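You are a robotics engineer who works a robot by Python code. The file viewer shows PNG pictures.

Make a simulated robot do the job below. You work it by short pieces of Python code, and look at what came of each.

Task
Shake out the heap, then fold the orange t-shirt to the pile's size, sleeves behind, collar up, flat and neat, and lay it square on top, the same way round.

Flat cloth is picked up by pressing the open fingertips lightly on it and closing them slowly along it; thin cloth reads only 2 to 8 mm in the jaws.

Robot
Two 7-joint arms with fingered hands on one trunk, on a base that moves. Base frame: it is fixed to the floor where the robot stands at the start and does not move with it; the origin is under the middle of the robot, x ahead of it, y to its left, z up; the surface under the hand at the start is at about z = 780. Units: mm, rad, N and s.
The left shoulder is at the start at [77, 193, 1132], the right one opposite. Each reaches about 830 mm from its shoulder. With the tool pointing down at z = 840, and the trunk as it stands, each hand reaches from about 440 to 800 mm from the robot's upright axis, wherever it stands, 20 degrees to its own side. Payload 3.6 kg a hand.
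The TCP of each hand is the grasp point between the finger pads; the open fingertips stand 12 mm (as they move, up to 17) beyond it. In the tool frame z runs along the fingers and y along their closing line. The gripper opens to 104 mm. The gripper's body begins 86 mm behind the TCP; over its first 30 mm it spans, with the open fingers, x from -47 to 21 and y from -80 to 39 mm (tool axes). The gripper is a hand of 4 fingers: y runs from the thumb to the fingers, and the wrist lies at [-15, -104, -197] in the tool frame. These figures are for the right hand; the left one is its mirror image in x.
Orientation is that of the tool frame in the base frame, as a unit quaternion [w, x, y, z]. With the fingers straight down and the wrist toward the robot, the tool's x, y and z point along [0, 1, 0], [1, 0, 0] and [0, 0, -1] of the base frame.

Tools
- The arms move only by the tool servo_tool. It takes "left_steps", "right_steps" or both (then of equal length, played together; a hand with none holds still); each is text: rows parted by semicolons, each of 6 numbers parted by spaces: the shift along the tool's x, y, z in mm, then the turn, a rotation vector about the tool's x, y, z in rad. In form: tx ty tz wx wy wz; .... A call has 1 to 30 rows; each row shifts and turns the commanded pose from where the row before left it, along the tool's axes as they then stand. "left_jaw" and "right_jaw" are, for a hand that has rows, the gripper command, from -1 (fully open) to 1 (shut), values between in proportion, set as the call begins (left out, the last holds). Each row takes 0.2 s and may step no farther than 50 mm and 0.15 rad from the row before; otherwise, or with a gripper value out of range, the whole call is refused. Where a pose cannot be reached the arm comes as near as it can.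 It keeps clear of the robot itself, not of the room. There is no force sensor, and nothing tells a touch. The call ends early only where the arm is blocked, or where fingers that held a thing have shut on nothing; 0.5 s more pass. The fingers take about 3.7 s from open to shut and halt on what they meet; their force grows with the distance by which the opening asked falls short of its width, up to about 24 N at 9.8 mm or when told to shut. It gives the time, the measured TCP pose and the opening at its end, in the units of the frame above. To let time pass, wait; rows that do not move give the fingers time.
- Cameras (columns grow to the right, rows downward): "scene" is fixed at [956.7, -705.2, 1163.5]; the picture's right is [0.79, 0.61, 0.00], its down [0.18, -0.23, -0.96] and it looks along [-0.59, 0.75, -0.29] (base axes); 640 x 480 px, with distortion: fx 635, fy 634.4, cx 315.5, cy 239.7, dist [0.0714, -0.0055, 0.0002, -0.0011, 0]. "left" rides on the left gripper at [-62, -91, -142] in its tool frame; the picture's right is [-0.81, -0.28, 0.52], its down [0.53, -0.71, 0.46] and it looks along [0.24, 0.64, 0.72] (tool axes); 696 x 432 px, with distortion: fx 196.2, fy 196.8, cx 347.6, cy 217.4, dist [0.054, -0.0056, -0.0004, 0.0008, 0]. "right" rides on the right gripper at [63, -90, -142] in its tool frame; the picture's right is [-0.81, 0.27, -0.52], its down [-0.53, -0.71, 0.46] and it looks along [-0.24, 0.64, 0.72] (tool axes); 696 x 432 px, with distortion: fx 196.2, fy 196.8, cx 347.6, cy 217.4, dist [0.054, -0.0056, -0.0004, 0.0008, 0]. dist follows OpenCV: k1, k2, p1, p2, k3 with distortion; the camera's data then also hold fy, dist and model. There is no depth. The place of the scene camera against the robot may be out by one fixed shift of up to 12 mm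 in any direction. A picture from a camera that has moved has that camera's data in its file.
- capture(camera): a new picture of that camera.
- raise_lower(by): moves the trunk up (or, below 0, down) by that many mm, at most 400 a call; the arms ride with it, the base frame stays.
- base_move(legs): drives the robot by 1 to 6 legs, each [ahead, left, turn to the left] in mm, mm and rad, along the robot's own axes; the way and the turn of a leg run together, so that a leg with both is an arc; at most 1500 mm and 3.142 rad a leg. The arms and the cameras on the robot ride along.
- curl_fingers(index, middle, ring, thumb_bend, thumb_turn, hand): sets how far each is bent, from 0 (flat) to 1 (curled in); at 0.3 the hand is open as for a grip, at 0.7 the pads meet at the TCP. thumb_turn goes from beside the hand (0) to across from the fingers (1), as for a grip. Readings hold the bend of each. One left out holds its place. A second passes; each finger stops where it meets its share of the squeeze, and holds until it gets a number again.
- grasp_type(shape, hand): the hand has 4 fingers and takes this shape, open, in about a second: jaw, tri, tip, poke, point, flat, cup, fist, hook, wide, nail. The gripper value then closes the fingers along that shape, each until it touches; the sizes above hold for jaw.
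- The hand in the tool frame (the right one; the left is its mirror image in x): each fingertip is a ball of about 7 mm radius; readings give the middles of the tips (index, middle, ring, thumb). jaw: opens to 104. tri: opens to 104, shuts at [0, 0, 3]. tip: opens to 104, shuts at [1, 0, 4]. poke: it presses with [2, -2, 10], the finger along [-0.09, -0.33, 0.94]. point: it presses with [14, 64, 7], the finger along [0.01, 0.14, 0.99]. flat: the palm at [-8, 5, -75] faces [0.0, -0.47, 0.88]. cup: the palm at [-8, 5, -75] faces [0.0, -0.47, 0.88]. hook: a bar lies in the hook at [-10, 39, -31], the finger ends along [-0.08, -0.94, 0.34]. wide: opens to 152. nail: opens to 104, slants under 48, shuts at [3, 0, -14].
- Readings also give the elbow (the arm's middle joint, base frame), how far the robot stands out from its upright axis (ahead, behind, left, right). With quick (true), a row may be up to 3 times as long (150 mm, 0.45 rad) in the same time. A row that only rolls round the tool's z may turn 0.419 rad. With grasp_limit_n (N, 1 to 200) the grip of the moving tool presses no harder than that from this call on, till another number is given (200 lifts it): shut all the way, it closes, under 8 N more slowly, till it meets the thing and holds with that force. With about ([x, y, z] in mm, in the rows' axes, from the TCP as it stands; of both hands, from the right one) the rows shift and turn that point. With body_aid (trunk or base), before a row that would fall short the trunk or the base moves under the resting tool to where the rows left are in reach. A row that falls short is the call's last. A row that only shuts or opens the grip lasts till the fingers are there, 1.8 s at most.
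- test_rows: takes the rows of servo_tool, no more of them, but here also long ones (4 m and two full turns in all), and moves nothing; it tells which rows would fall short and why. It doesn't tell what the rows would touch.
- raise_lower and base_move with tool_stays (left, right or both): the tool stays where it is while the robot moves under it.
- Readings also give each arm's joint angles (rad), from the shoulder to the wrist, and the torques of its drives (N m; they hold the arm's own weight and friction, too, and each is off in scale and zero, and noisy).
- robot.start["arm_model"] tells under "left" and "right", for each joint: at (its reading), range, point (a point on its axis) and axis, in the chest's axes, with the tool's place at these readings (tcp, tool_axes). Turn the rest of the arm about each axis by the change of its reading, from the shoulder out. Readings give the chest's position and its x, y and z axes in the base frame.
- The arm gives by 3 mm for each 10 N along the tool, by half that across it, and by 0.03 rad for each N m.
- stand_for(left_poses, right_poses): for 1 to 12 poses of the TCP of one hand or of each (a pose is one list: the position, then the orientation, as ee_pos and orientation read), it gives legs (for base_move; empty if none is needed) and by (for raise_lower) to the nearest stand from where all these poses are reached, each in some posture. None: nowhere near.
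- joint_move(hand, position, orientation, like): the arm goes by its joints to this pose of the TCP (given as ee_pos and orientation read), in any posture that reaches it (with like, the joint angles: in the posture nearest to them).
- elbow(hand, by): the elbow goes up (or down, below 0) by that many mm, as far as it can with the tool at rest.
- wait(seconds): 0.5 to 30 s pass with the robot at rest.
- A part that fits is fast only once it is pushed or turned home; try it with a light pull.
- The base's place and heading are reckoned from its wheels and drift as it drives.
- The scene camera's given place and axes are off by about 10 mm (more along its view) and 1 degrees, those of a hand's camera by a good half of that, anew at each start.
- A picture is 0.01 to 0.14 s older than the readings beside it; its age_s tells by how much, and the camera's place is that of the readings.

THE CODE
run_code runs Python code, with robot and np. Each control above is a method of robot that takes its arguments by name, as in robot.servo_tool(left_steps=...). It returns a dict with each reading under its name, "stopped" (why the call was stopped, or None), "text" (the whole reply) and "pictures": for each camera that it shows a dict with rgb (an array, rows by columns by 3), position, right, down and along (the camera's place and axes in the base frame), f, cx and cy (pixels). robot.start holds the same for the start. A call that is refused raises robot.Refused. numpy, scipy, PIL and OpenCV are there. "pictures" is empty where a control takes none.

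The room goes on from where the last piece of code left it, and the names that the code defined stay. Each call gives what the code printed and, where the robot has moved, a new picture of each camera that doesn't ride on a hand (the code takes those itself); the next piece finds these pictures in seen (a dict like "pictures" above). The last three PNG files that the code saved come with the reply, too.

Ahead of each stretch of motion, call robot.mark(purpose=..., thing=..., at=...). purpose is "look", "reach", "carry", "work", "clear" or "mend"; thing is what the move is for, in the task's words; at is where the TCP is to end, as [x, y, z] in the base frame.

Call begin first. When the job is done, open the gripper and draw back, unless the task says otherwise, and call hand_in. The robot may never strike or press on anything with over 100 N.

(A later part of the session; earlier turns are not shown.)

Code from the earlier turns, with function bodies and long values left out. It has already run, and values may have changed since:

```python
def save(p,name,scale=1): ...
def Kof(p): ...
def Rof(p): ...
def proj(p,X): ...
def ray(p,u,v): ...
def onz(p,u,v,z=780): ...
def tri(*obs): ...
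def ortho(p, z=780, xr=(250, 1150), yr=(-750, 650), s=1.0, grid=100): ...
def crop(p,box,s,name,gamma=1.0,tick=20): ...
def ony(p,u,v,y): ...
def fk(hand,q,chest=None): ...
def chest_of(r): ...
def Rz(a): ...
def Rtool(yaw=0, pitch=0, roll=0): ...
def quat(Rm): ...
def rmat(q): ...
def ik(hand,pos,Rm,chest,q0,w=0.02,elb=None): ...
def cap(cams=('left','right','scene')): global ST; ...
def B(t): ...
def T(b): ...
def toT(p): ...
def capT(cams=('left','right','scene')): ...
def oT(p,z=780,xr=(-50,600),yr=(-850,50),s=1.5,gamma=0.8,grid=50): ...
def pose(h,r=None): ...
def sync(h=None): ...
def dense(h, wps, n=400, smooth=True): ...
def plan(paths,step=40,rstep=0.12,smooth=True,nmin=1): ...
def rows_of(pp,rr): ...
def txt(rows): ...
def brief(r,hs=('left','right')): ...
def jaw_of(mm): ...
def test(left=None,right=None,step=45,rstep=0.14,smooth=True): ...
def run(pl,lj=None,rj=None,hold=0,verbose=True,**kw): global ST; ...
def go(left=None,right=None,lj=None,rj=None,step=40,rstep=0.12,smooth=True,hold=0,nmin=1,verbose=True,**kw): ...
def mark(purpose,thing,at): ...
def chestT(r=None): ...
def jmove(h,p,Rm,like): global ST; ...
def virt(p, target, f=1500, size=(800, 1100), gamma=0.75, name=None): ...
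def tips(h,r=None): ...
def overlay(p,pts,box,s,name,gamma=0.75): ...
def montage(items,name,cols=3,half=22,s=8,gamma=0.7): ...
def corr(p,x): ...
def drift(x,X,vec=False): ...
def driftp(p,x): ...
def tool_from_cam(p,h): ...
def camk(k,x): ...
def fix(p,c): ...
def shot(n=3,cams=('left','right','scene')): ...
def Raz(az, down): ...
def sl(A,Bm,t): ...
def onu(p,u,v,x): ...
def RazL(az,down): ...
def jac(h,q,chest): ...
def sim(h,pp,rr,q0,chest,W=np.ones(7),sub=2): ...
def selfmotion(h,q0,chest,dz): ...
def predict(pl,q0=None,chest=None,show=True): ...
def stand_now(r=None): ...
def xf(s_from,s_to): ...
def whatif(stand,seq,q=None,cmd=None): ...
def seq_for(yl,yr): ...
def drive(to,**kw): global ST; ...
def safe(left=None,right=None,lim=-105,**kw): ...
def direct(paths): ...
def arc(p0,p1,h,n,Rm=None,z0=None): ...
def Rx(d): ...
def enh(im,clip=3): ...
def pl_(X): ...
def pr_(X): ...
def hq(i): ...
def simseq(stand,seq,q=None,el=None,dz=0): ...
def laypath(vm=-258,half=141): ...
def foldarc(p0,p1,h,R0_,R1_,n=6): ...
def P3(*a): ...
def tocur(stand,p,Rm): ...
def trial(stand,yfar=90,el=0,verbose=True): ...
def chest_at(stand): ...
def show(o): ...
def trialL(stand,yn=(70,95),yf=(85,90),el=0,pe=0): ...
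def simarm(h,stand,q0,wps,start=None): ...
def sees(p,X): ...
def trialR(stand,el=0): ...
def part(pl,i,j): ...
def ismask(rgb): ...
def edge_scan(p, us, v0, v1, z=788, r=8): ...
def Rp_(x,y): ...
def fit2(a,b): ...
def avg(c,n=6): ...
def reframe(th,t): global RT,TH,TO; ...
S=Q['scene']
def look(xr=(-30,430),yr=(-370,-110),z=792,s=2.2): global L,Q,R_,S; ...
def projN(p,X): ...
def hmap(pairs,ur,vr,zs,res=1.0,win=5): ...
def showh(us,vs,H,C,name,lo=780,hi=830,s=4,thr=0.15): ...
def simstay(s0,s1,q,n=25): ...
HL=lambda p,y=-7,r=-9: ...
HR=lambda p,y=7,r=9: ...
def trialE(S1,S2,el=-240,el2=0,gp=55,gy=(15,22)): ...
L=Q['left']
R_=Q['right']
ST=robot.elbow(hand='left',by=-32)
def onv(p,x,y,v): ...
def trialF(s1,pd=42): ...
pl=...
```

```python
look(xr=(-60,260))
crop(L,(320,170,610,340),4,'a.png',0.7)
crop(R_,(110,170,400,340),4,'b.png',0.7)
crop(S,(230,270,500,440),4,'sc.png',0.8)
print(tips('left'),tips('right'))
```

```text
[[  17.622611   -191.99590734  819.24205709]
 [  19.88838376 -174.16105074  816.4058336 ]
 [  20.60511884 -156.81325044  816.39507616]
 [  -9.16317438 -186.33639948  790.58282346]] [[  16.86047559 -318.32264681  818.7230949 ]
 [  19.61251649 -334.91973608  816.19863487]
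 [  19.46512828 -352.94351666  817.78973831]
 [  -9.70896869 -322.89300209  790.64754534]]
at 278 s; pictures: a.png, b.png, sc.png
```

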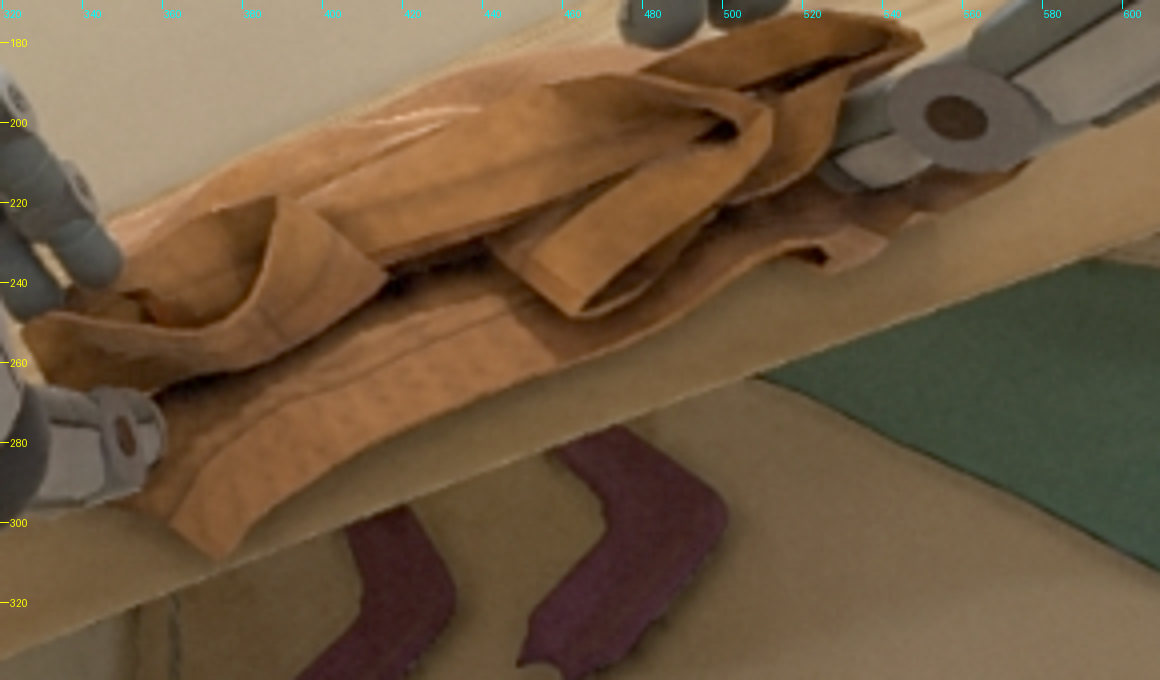

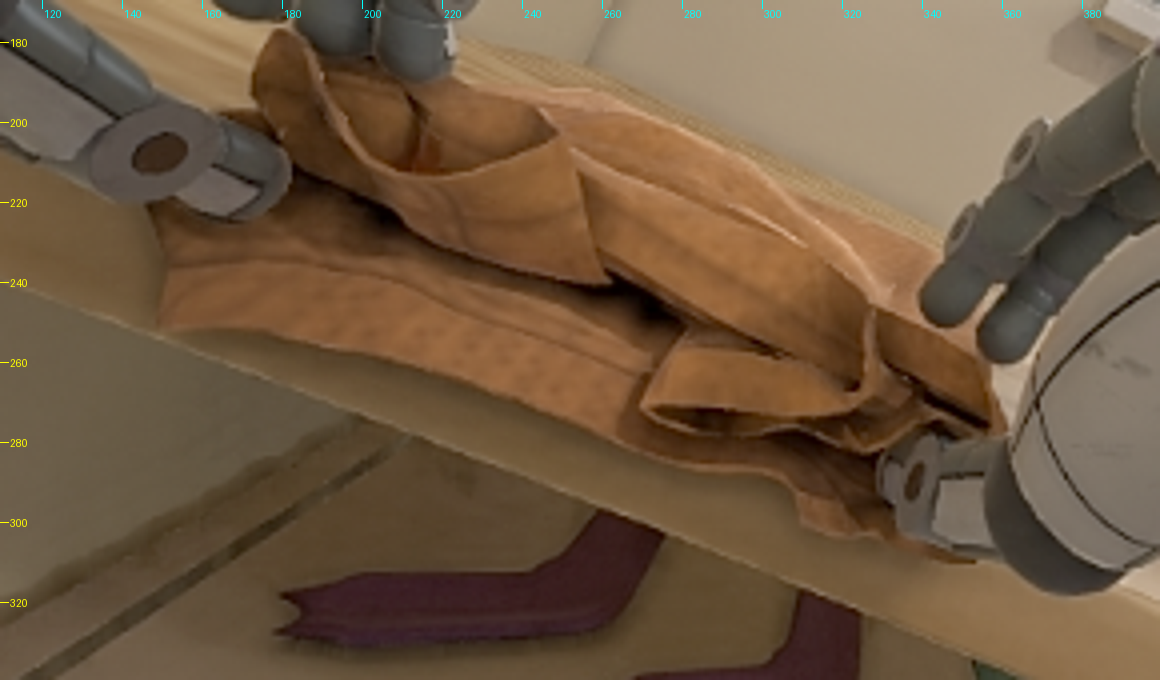

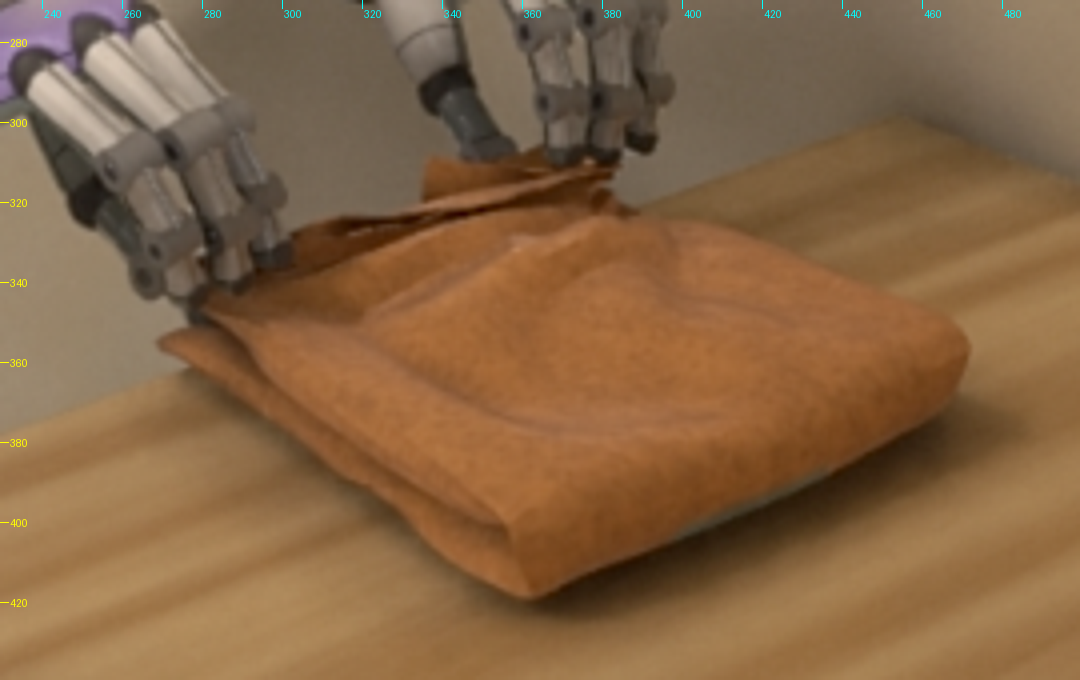

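```python
pl=safe(left=[(P3(-18,-185,803),HL(38)),(P3(-22,-188,835),HL(28)),(P3(25,-194,868),HL(15)),(P3(88,-199,858),HL(3))],
        right=[(P3(-19,-324,803),HR(38)),(P3(-23,-323,835),HR(28)),(P3(25,-321,868),HR(15)),(P3(88,-319,858),HR(3))],step=22)
n=len(pl['left']) if isinstance(pl,dict) else None
print(type(pl), n)
```

```text
left rows 9 elbow v max -165.0 z min 834.0 end [-287. -172.  926.] wrist v max -131.0 err 0.0 q [ 1.25  0.3  -0.15  1.4   0.62 -1.39 -0.1 ]
right rows 9 elbow v max -640.0 z min 974.0 end [-113. -653. 1054.] wrist v max -376.0 err 0.0 q [ 1.84  0.19 -1.48  1.38  0.64 -1.23  1.42]
<class 'dict'> 2
at 278 s; pictures: scene
```

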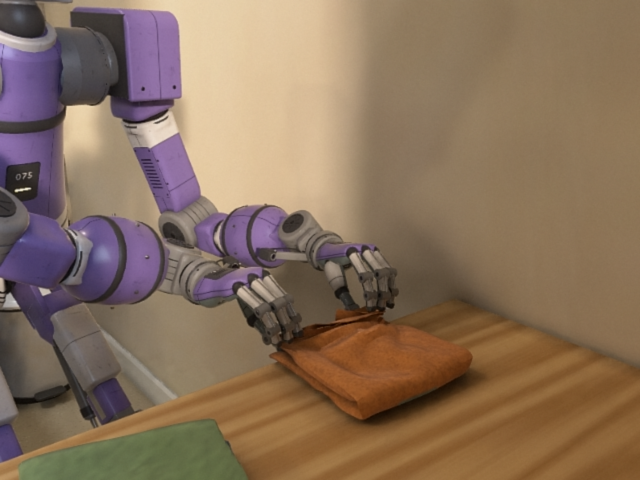

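```python
r=run(part(pl,0,3),verbose=False)
mark('reach','the folded orange t-shirt',P3(90,-259,797))
r=run(part(pl,3,9),lj=58,rj=58)
print(tips('left'),tips('right'))
look(xr=(-60,260),z=800)
crop(S,(230,270,500,440),4,'sc.png',0.8)
```

```text
left T [  88.5 -199.3  857.6] err [ 0.5 -0.3 -0.4] 0.008 open 56.9 elbow [-286. -171.  928.] q [ 1.26  0.3  -0.16  1.4   0.63 -1.39 -0.1 ]
right T [  87.8 -318.8  858.2] err [-0.2  0.2  0.2] 0.007 open 56.9 elbow [-113. -653. 1054.] q [ 1.84  0.19 -1.48  1.37  0.65 -1.22  1.4 ]
t 280.7 stopped None trunk [-366.0, 170.0]
[[ 123.29002755 -209.92085546  856.9417006 ]
 [ 125.76048702 -192.6565568   854.53736667]
 [ 129.46000317 -176.71223039  855.75064146]
 [  52.56587731 -195.13210591  852.47320423]] [[ 122.78754673 -308.15764235  857.45829796]
 [ 125.01987177 -324.60809756  854.87968432]
 [ 127.08063106 -341.36145359  855.38794876]
 [  51.05237777 -322.89871802  853.14248714]]
at 281 s; pictures: scene, top.png, lr.png, sc.png
```

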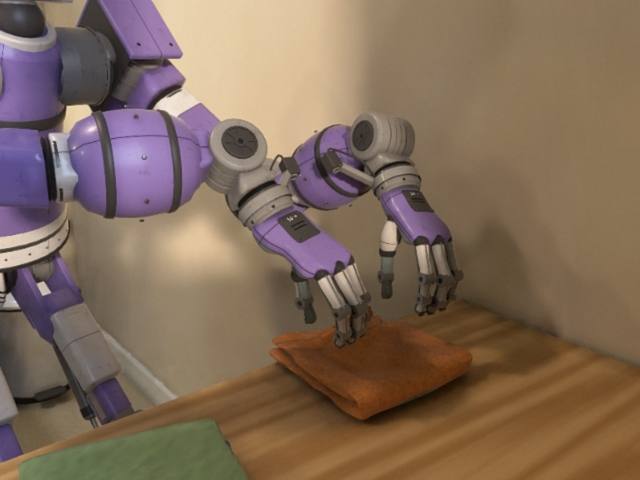

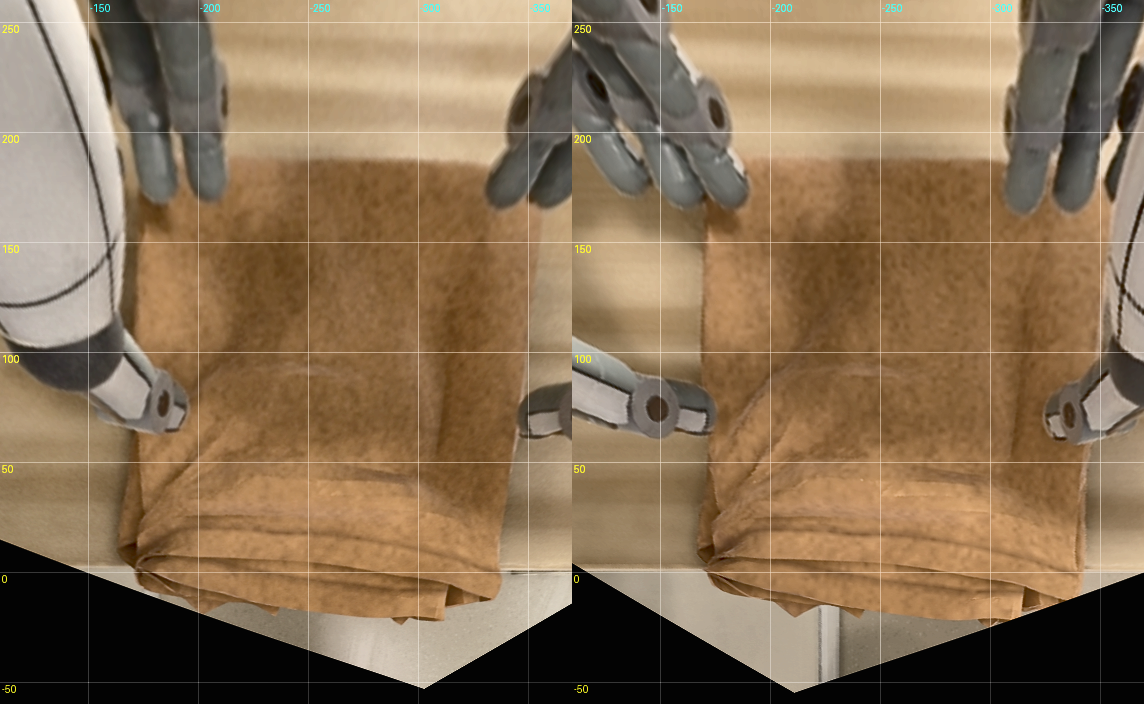

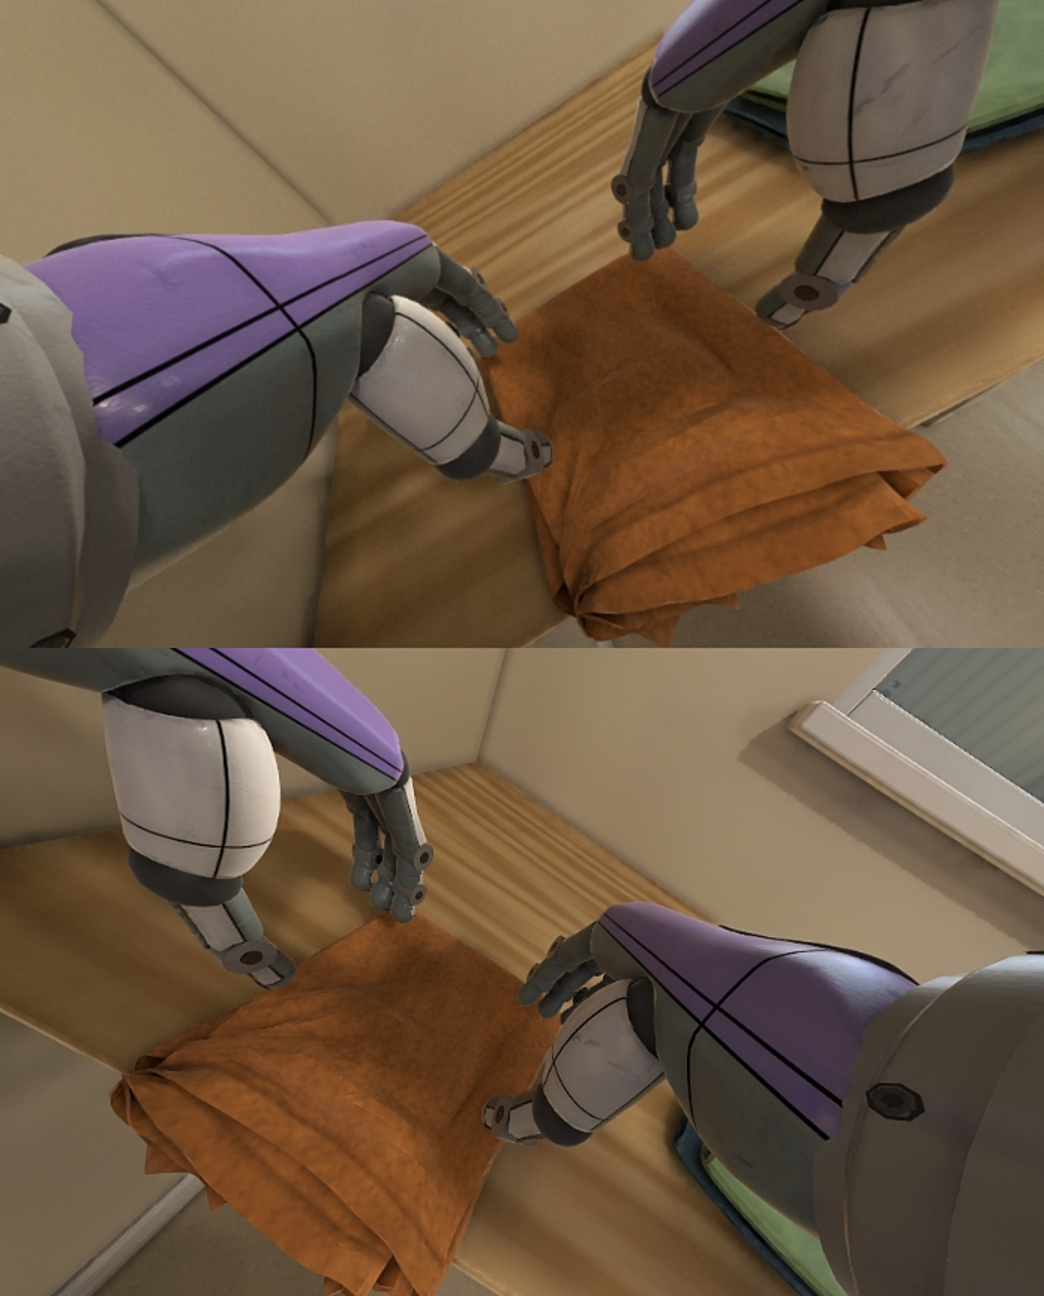

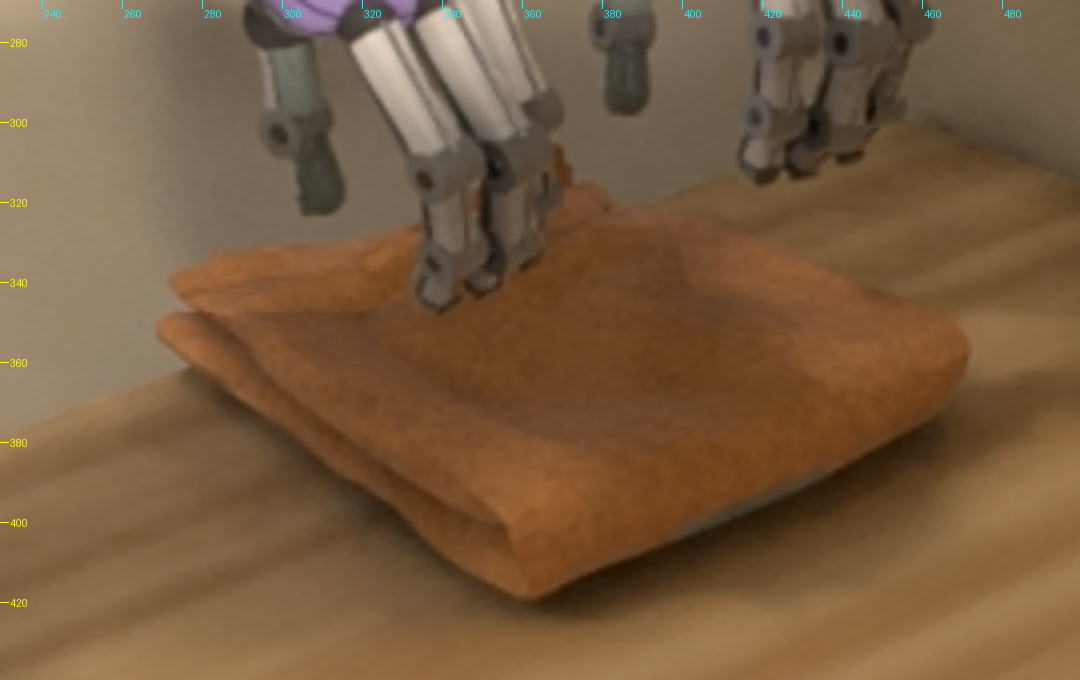

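```python
S0_=S; L0_=L; R0_p=R_
hm=hmap([(L,R_)],(-30,200),(-360,-160),np.arange(778,835,1.0))
showh(*hm,'hm.png')
pl=safe(left=[(P3(90,-199,815),HL(1.5)),(P3(90,-199,795.5),HL(1.5))],right=[(P3(90,-319,815),HR(1.5)),(P3(90,-319,795.5),HR(1.5))],step=16)
r=run(pl,verbose=False)
mark('work','slide the folded t-shirt to the table edge',P3(56,-259,796))
pl=safe(left=[(P3(74,-199,795.5),HL(1.5))],right=[(P3(74,-319,795.5),HR(1.5))],step=8)
r=run(pl)
print(tips('left'),tips('right'))
look(xr=(-60,260),z=800)
crop(S,(230,270,500,440),4,'sc.png',0.8)
```

```text
left rows 4 elbow v max -173.0 z min 914.0 end [-295. -180.  914.] wrist v max -141.0 err 0.0 q [ 1.2   0.28 -0.17  1.28  0.62 -1.25 -0.17]
right rows 4 elbow v max -643.0 z min 1026.0 end [-123. -643. 1026.] wrist v max -377.0 err 0.0 q [ 1.75  0.16 -1.52  1.25  0.59 -1.11  1.41]
left rows 2 elbow v max -176.0 z min 906.0 end [-310. -176.  906.] wrist v max -141.0 err 0.0 q [ 1.15  0.3  -0.16  1.36  0.63 -1.28 -0.15]
right rows 2 elbow v max -646.0 z min 1020.0 end [-125. -649. 1020.] wrist v max -377.0 err 0.0 q [ 1.73  0.17 -1.5   1.32  0.56 -1.16  1.44]
left T [  75.3 -199.8  800.5] err [ 1.3 -0.8  5. ] 0.008 open 57.6 elbow [-309. -175.  906.] q [ 1.15  0.3  -0.16  1.37  0.63 -1.29 -0.14]
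right T [  75.5 -319.   799.6] err [1.5 0.  4.1] 0.004 open 57.8 elbow [-122. -649. 1024.] q [ 1.74  0.18 -1.52  1.33  0.57 -1.15  1.45]
t 282.9 stopped None trunk [-366.0, 170.0]
[[ 110.12046229 -210.445903    799.37931412]
 [ 113.31772103 -193.92213204  796.06230798]
 [ 114.85172903 -177.64512416  797.08496831]
 [  41.29118804 -196.250474    795.76672479]] [[ 110.52910825 -308.31226003  798.15532093]
 [ 113.79676448 -324.87648167  795.81459796]
 [ 114.74087133 -341.51663602  795.93260484]
 [  41.23859353 -321.55365237  793.56946237]]
at 283 s; pictures: scene, top.png, lr.png, sc.png
```

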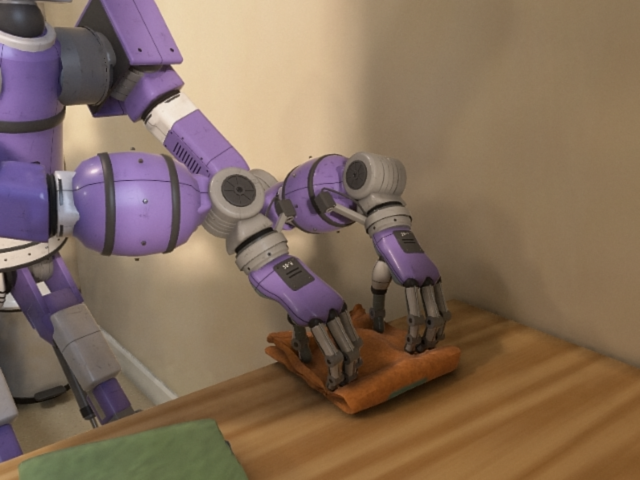

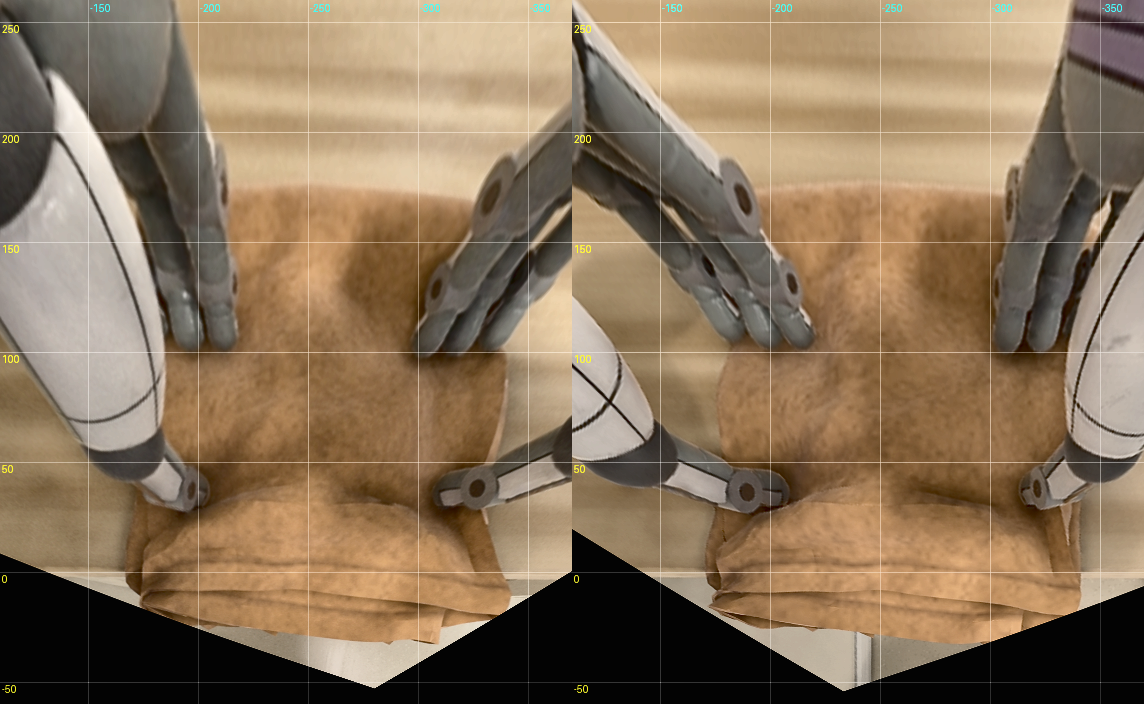

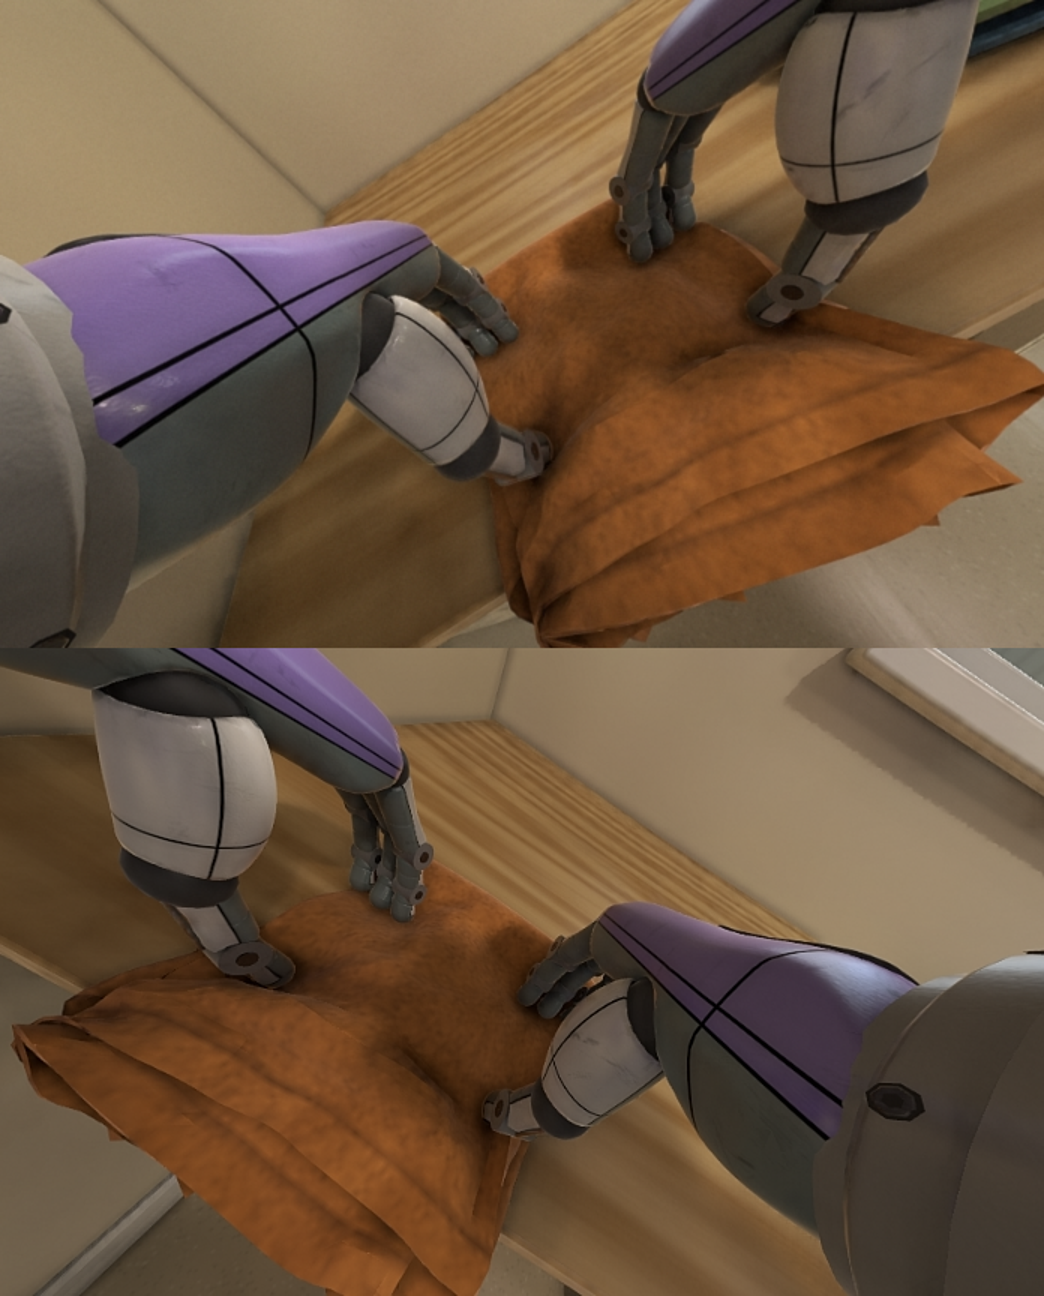

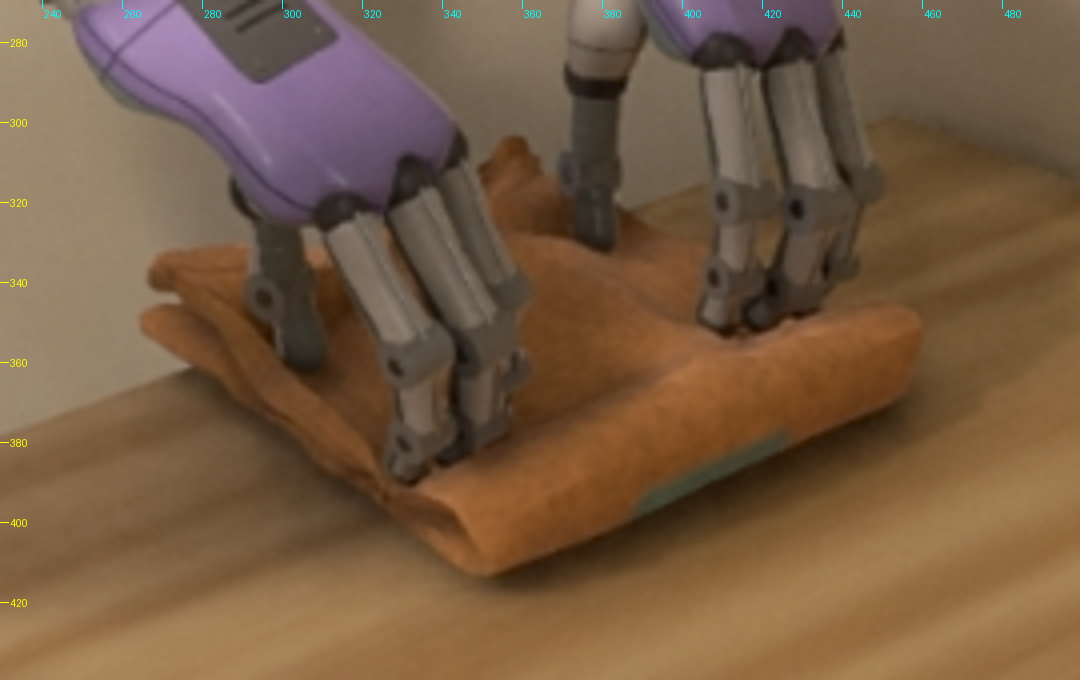

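```python
pl=safe(left=[(P3(52,-199,799),HL(1.5))],right=[(P3(52,-319,798.5),HR(1.5))],step=8)
r=run(pl)
mark('reach','the collar end of the folded t-shirt',P3(-12,-257,795))
pl=safe(left=[(P3(51,-199,820),HL(2)),(P3(35,-197,850),HL(6)),(P3(-15,-192,868),HL(16))],right=[(P3(51,-319,820),HR(2)),(P3(35,-320,850),HR(6)),(P3(-15,-323,868),HR(16))],step=22)
r=run(pl)
look(xr=(-100,220),z=795)
crop(S,(210,270,480,440),4,'sc.png',0.8)
```

```text
left rows 3 elbow v max -171.0 z min 895.0 end [-328. -171.  895.] wrist v max -141.0 err 0.0 q [ 1.08  0.33 -0.14  1.48  0.64 -1.32 -0.11]
right rows 3 elbow v max -652.0 z min 1021.0 end [-124. -656. 1021.] wrist v max -377.0 err 0.0 q [ 1.73  0.2  -1.53  1.43  0.54 -1.21  1.51]
left T [  53.1 -199.4  801.1] err [ 1.1 -0.4  2.1] 0.006 open 59.8 elbow [-327. -170.  895.] q [ 1.08  0.33 -0.14  1.49  0.64 -1.32 -0.11]
right T [  53.  -319.1  800.1] err [ 1.  -0.1  1.6] 0.002 open 58.6 elbow [-123. -657. 1020.] q [ 1.73  0.2  -1.52  1.43  0.54 -1.22  1.5 ]
t 284.2 stopped None trunk [-366.0, 170.0]
left rows 5 elbow v max -157.0 z min 864.0 end [-408. -158.  864.] wrist v max -133.0 err 0.0 q [ 0.8   0.4   0.06  1.99  0.72 -1.31 -0.04]
right rows 5 elbow v max -659.0 z min 1029.0 end [-120. -667. 1029.] wrist v max -377.0 err 0.0 q [ 1.77  0.23 -1.59  1.88  0.27 -1.59  1.77]
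left T [ -15.1 -191.9  868.6] err [-0.1  0.1  0.6] 0.002 open 58.3 elbow [-407. -160.  864.] q [ 0.8   0.39  0.07  1.99  0.71 -1.32 -0.04]
right T [ -14.5 -323.6  868.1] err [ 0.5 -0.6  0.1] 0.004 open 57.1 elbow [-119. -668. 1031.] q [ 1.77  0.24 -1.6   1.88  0.27 -1.59  1.78]
t 285.9 stopped None trunk [-366.0, 170.0]
at 286 s; pictures: scene, top.png, lr.png, sc.png
```

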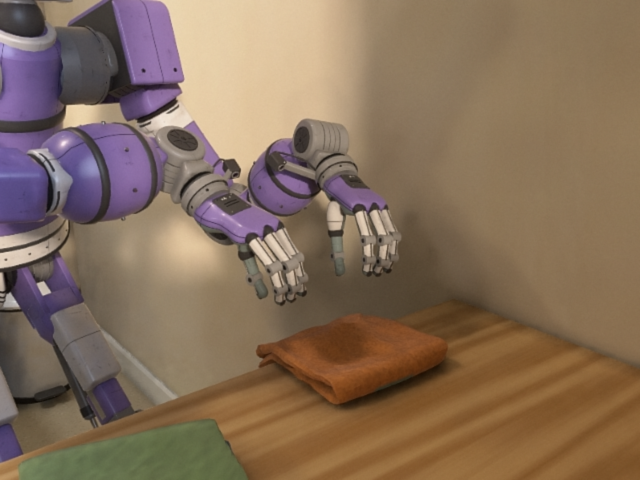

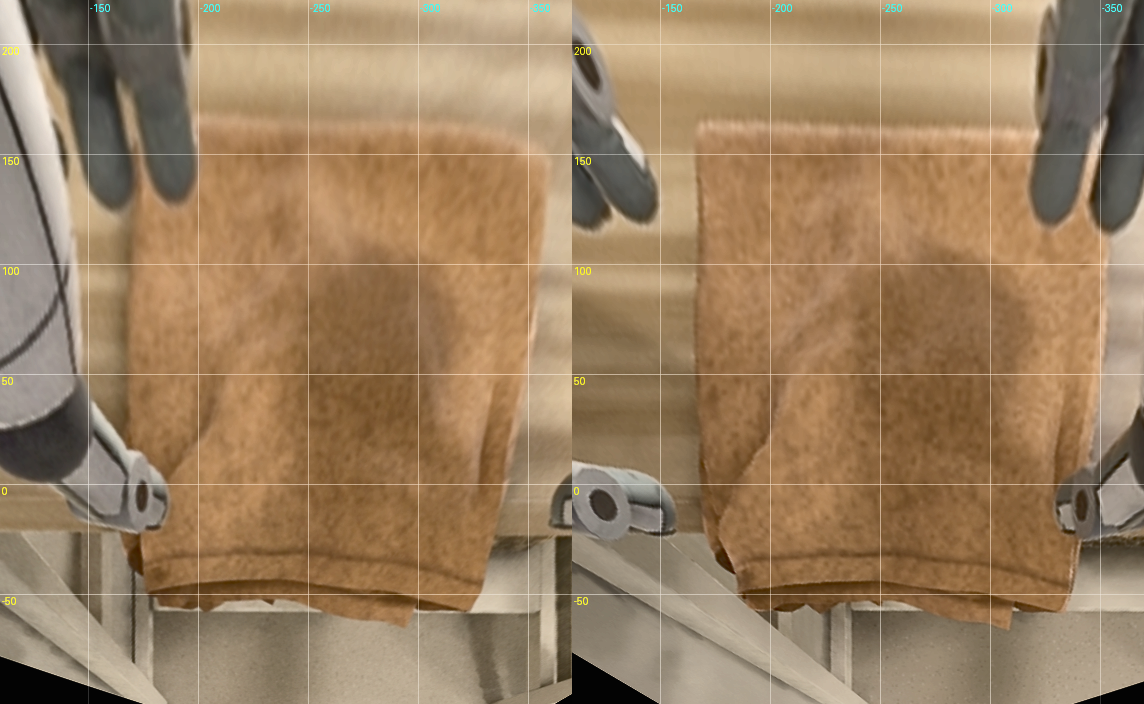

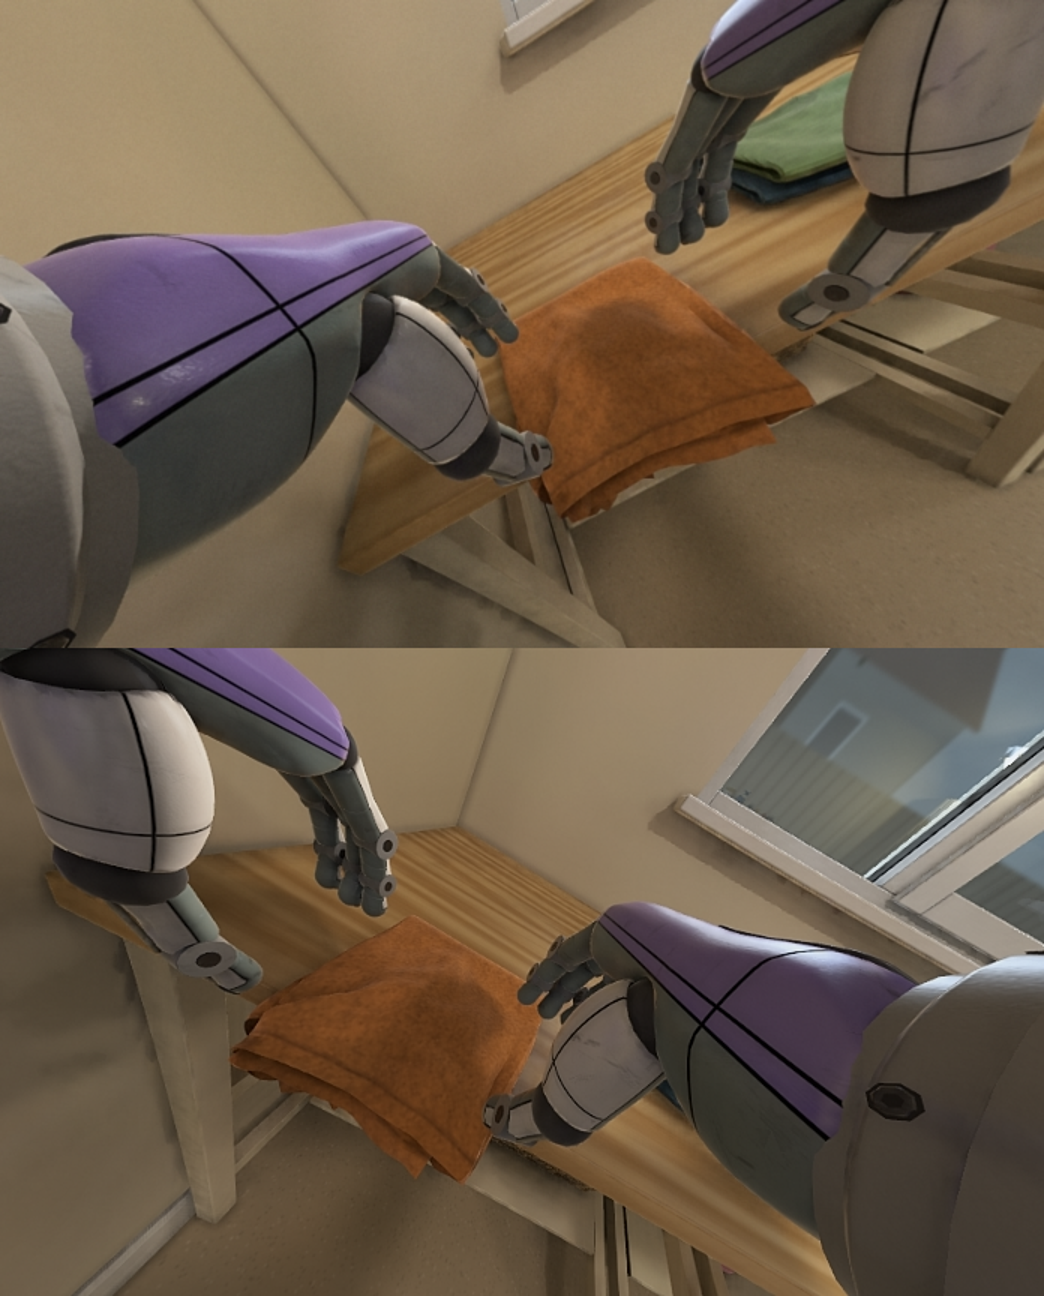

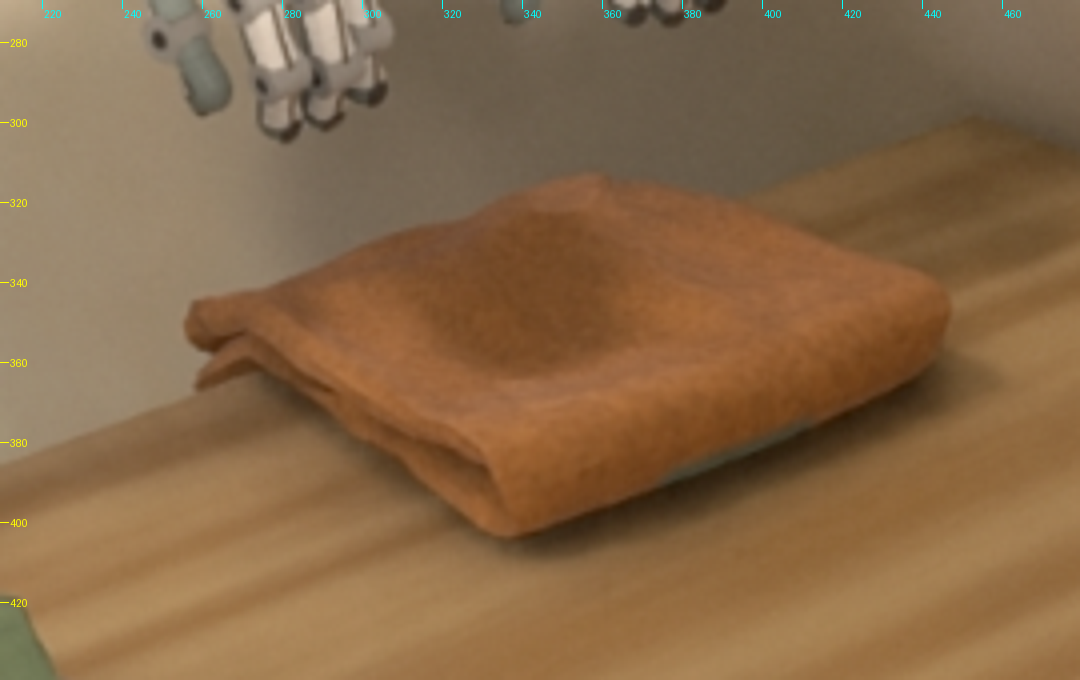

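```python
Sa,La,Ra=S,L,R_
GL=Rx(-5)@Rtool(-12,55); GR=Rx(5)@Rtool(18,55)
pl=safe(left=[(P3(-65,-190,845),sl(HL(16),GL,.5)),(P3(-85,-189,805),sl(HL(16),GL,.85))],right=[(P3(-65,-325,845),sl(HR(16),GR,.5)),(P3(-85,-327,805),sl(HR(16),GR,.85))],step=22)
```

```text
left rows 5 elbow v max -171.0 z min 840.0 end [-574. -204.  848.] wrist v max -126.0 err 0.1 q [ 0.2   0.34  0.2   1.96  1.65 -0.46 -1.15]
right rows 5 elbow v max -635.0 z min 966.0 end [-154. -635.  966.] wrist v max -387.0 err 0.0 q [ 1.59  0.1  -2.12  1.83 -0.54 -1.86  2.06]
at 286 s; pictures: scene
```

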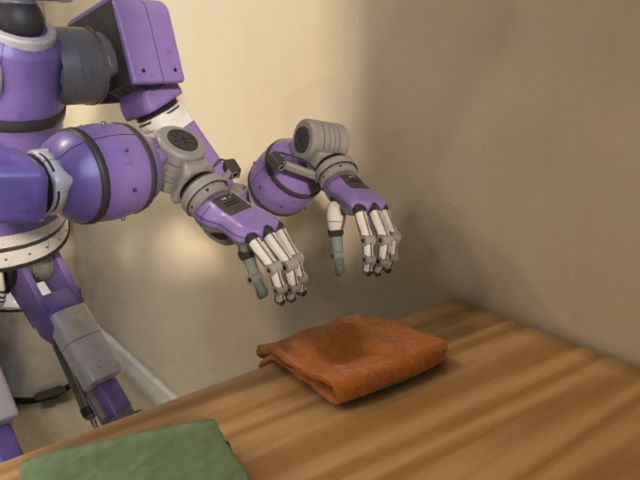

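```python
r=run(pl,lj=76,rj=76)
look(xr=(-100,220),z=795)
crop(L,(320,150,610,360),4,'a.png',0.7)
crop(R_,(110,150,400,360),4,'b.png',0.7)
print(tips('left'),tips('right'))
```

```text
left T [ -84.9 -188.1  805.6] err [0.1 0.9 0.6] 0.003 open 76.6 elbow [-572. -209.  846.] q [ 0.2   0.32  0.22  1.96  1.62 -0.49 -1.14]
right T [ -84.4 -327.4  804.7] err [ 0.6 -0.4 -0.3] 0.003 open 74.9 elbow [-166. -652.  945.] q [ 1.5   0.15 -2.02  1.83 -0.64 -1.8   1.97]
t 287.7 stopped None trunk [-366.0, 170.0]
[[ -54.14140516 -197.09253872  837.58354904]
 [ -50.78334398 -180.12128954  836.74085919]
 [ -48.88593112 -163.33509582  837.24437175]
 [-111.87134009 -185.55503626  768.26406656]] [[ -55.07048122 -316.29772774  837.51252129]
 [ -50.36487637 -331.82551612  835.94884903]
 [ -47.5505843  -348.43858147  836.33071266]
 [-111.27920539 -331.13855663  768.34150767]]
at 288 s; pictures: scene, lr.png, a.png, b.png
```

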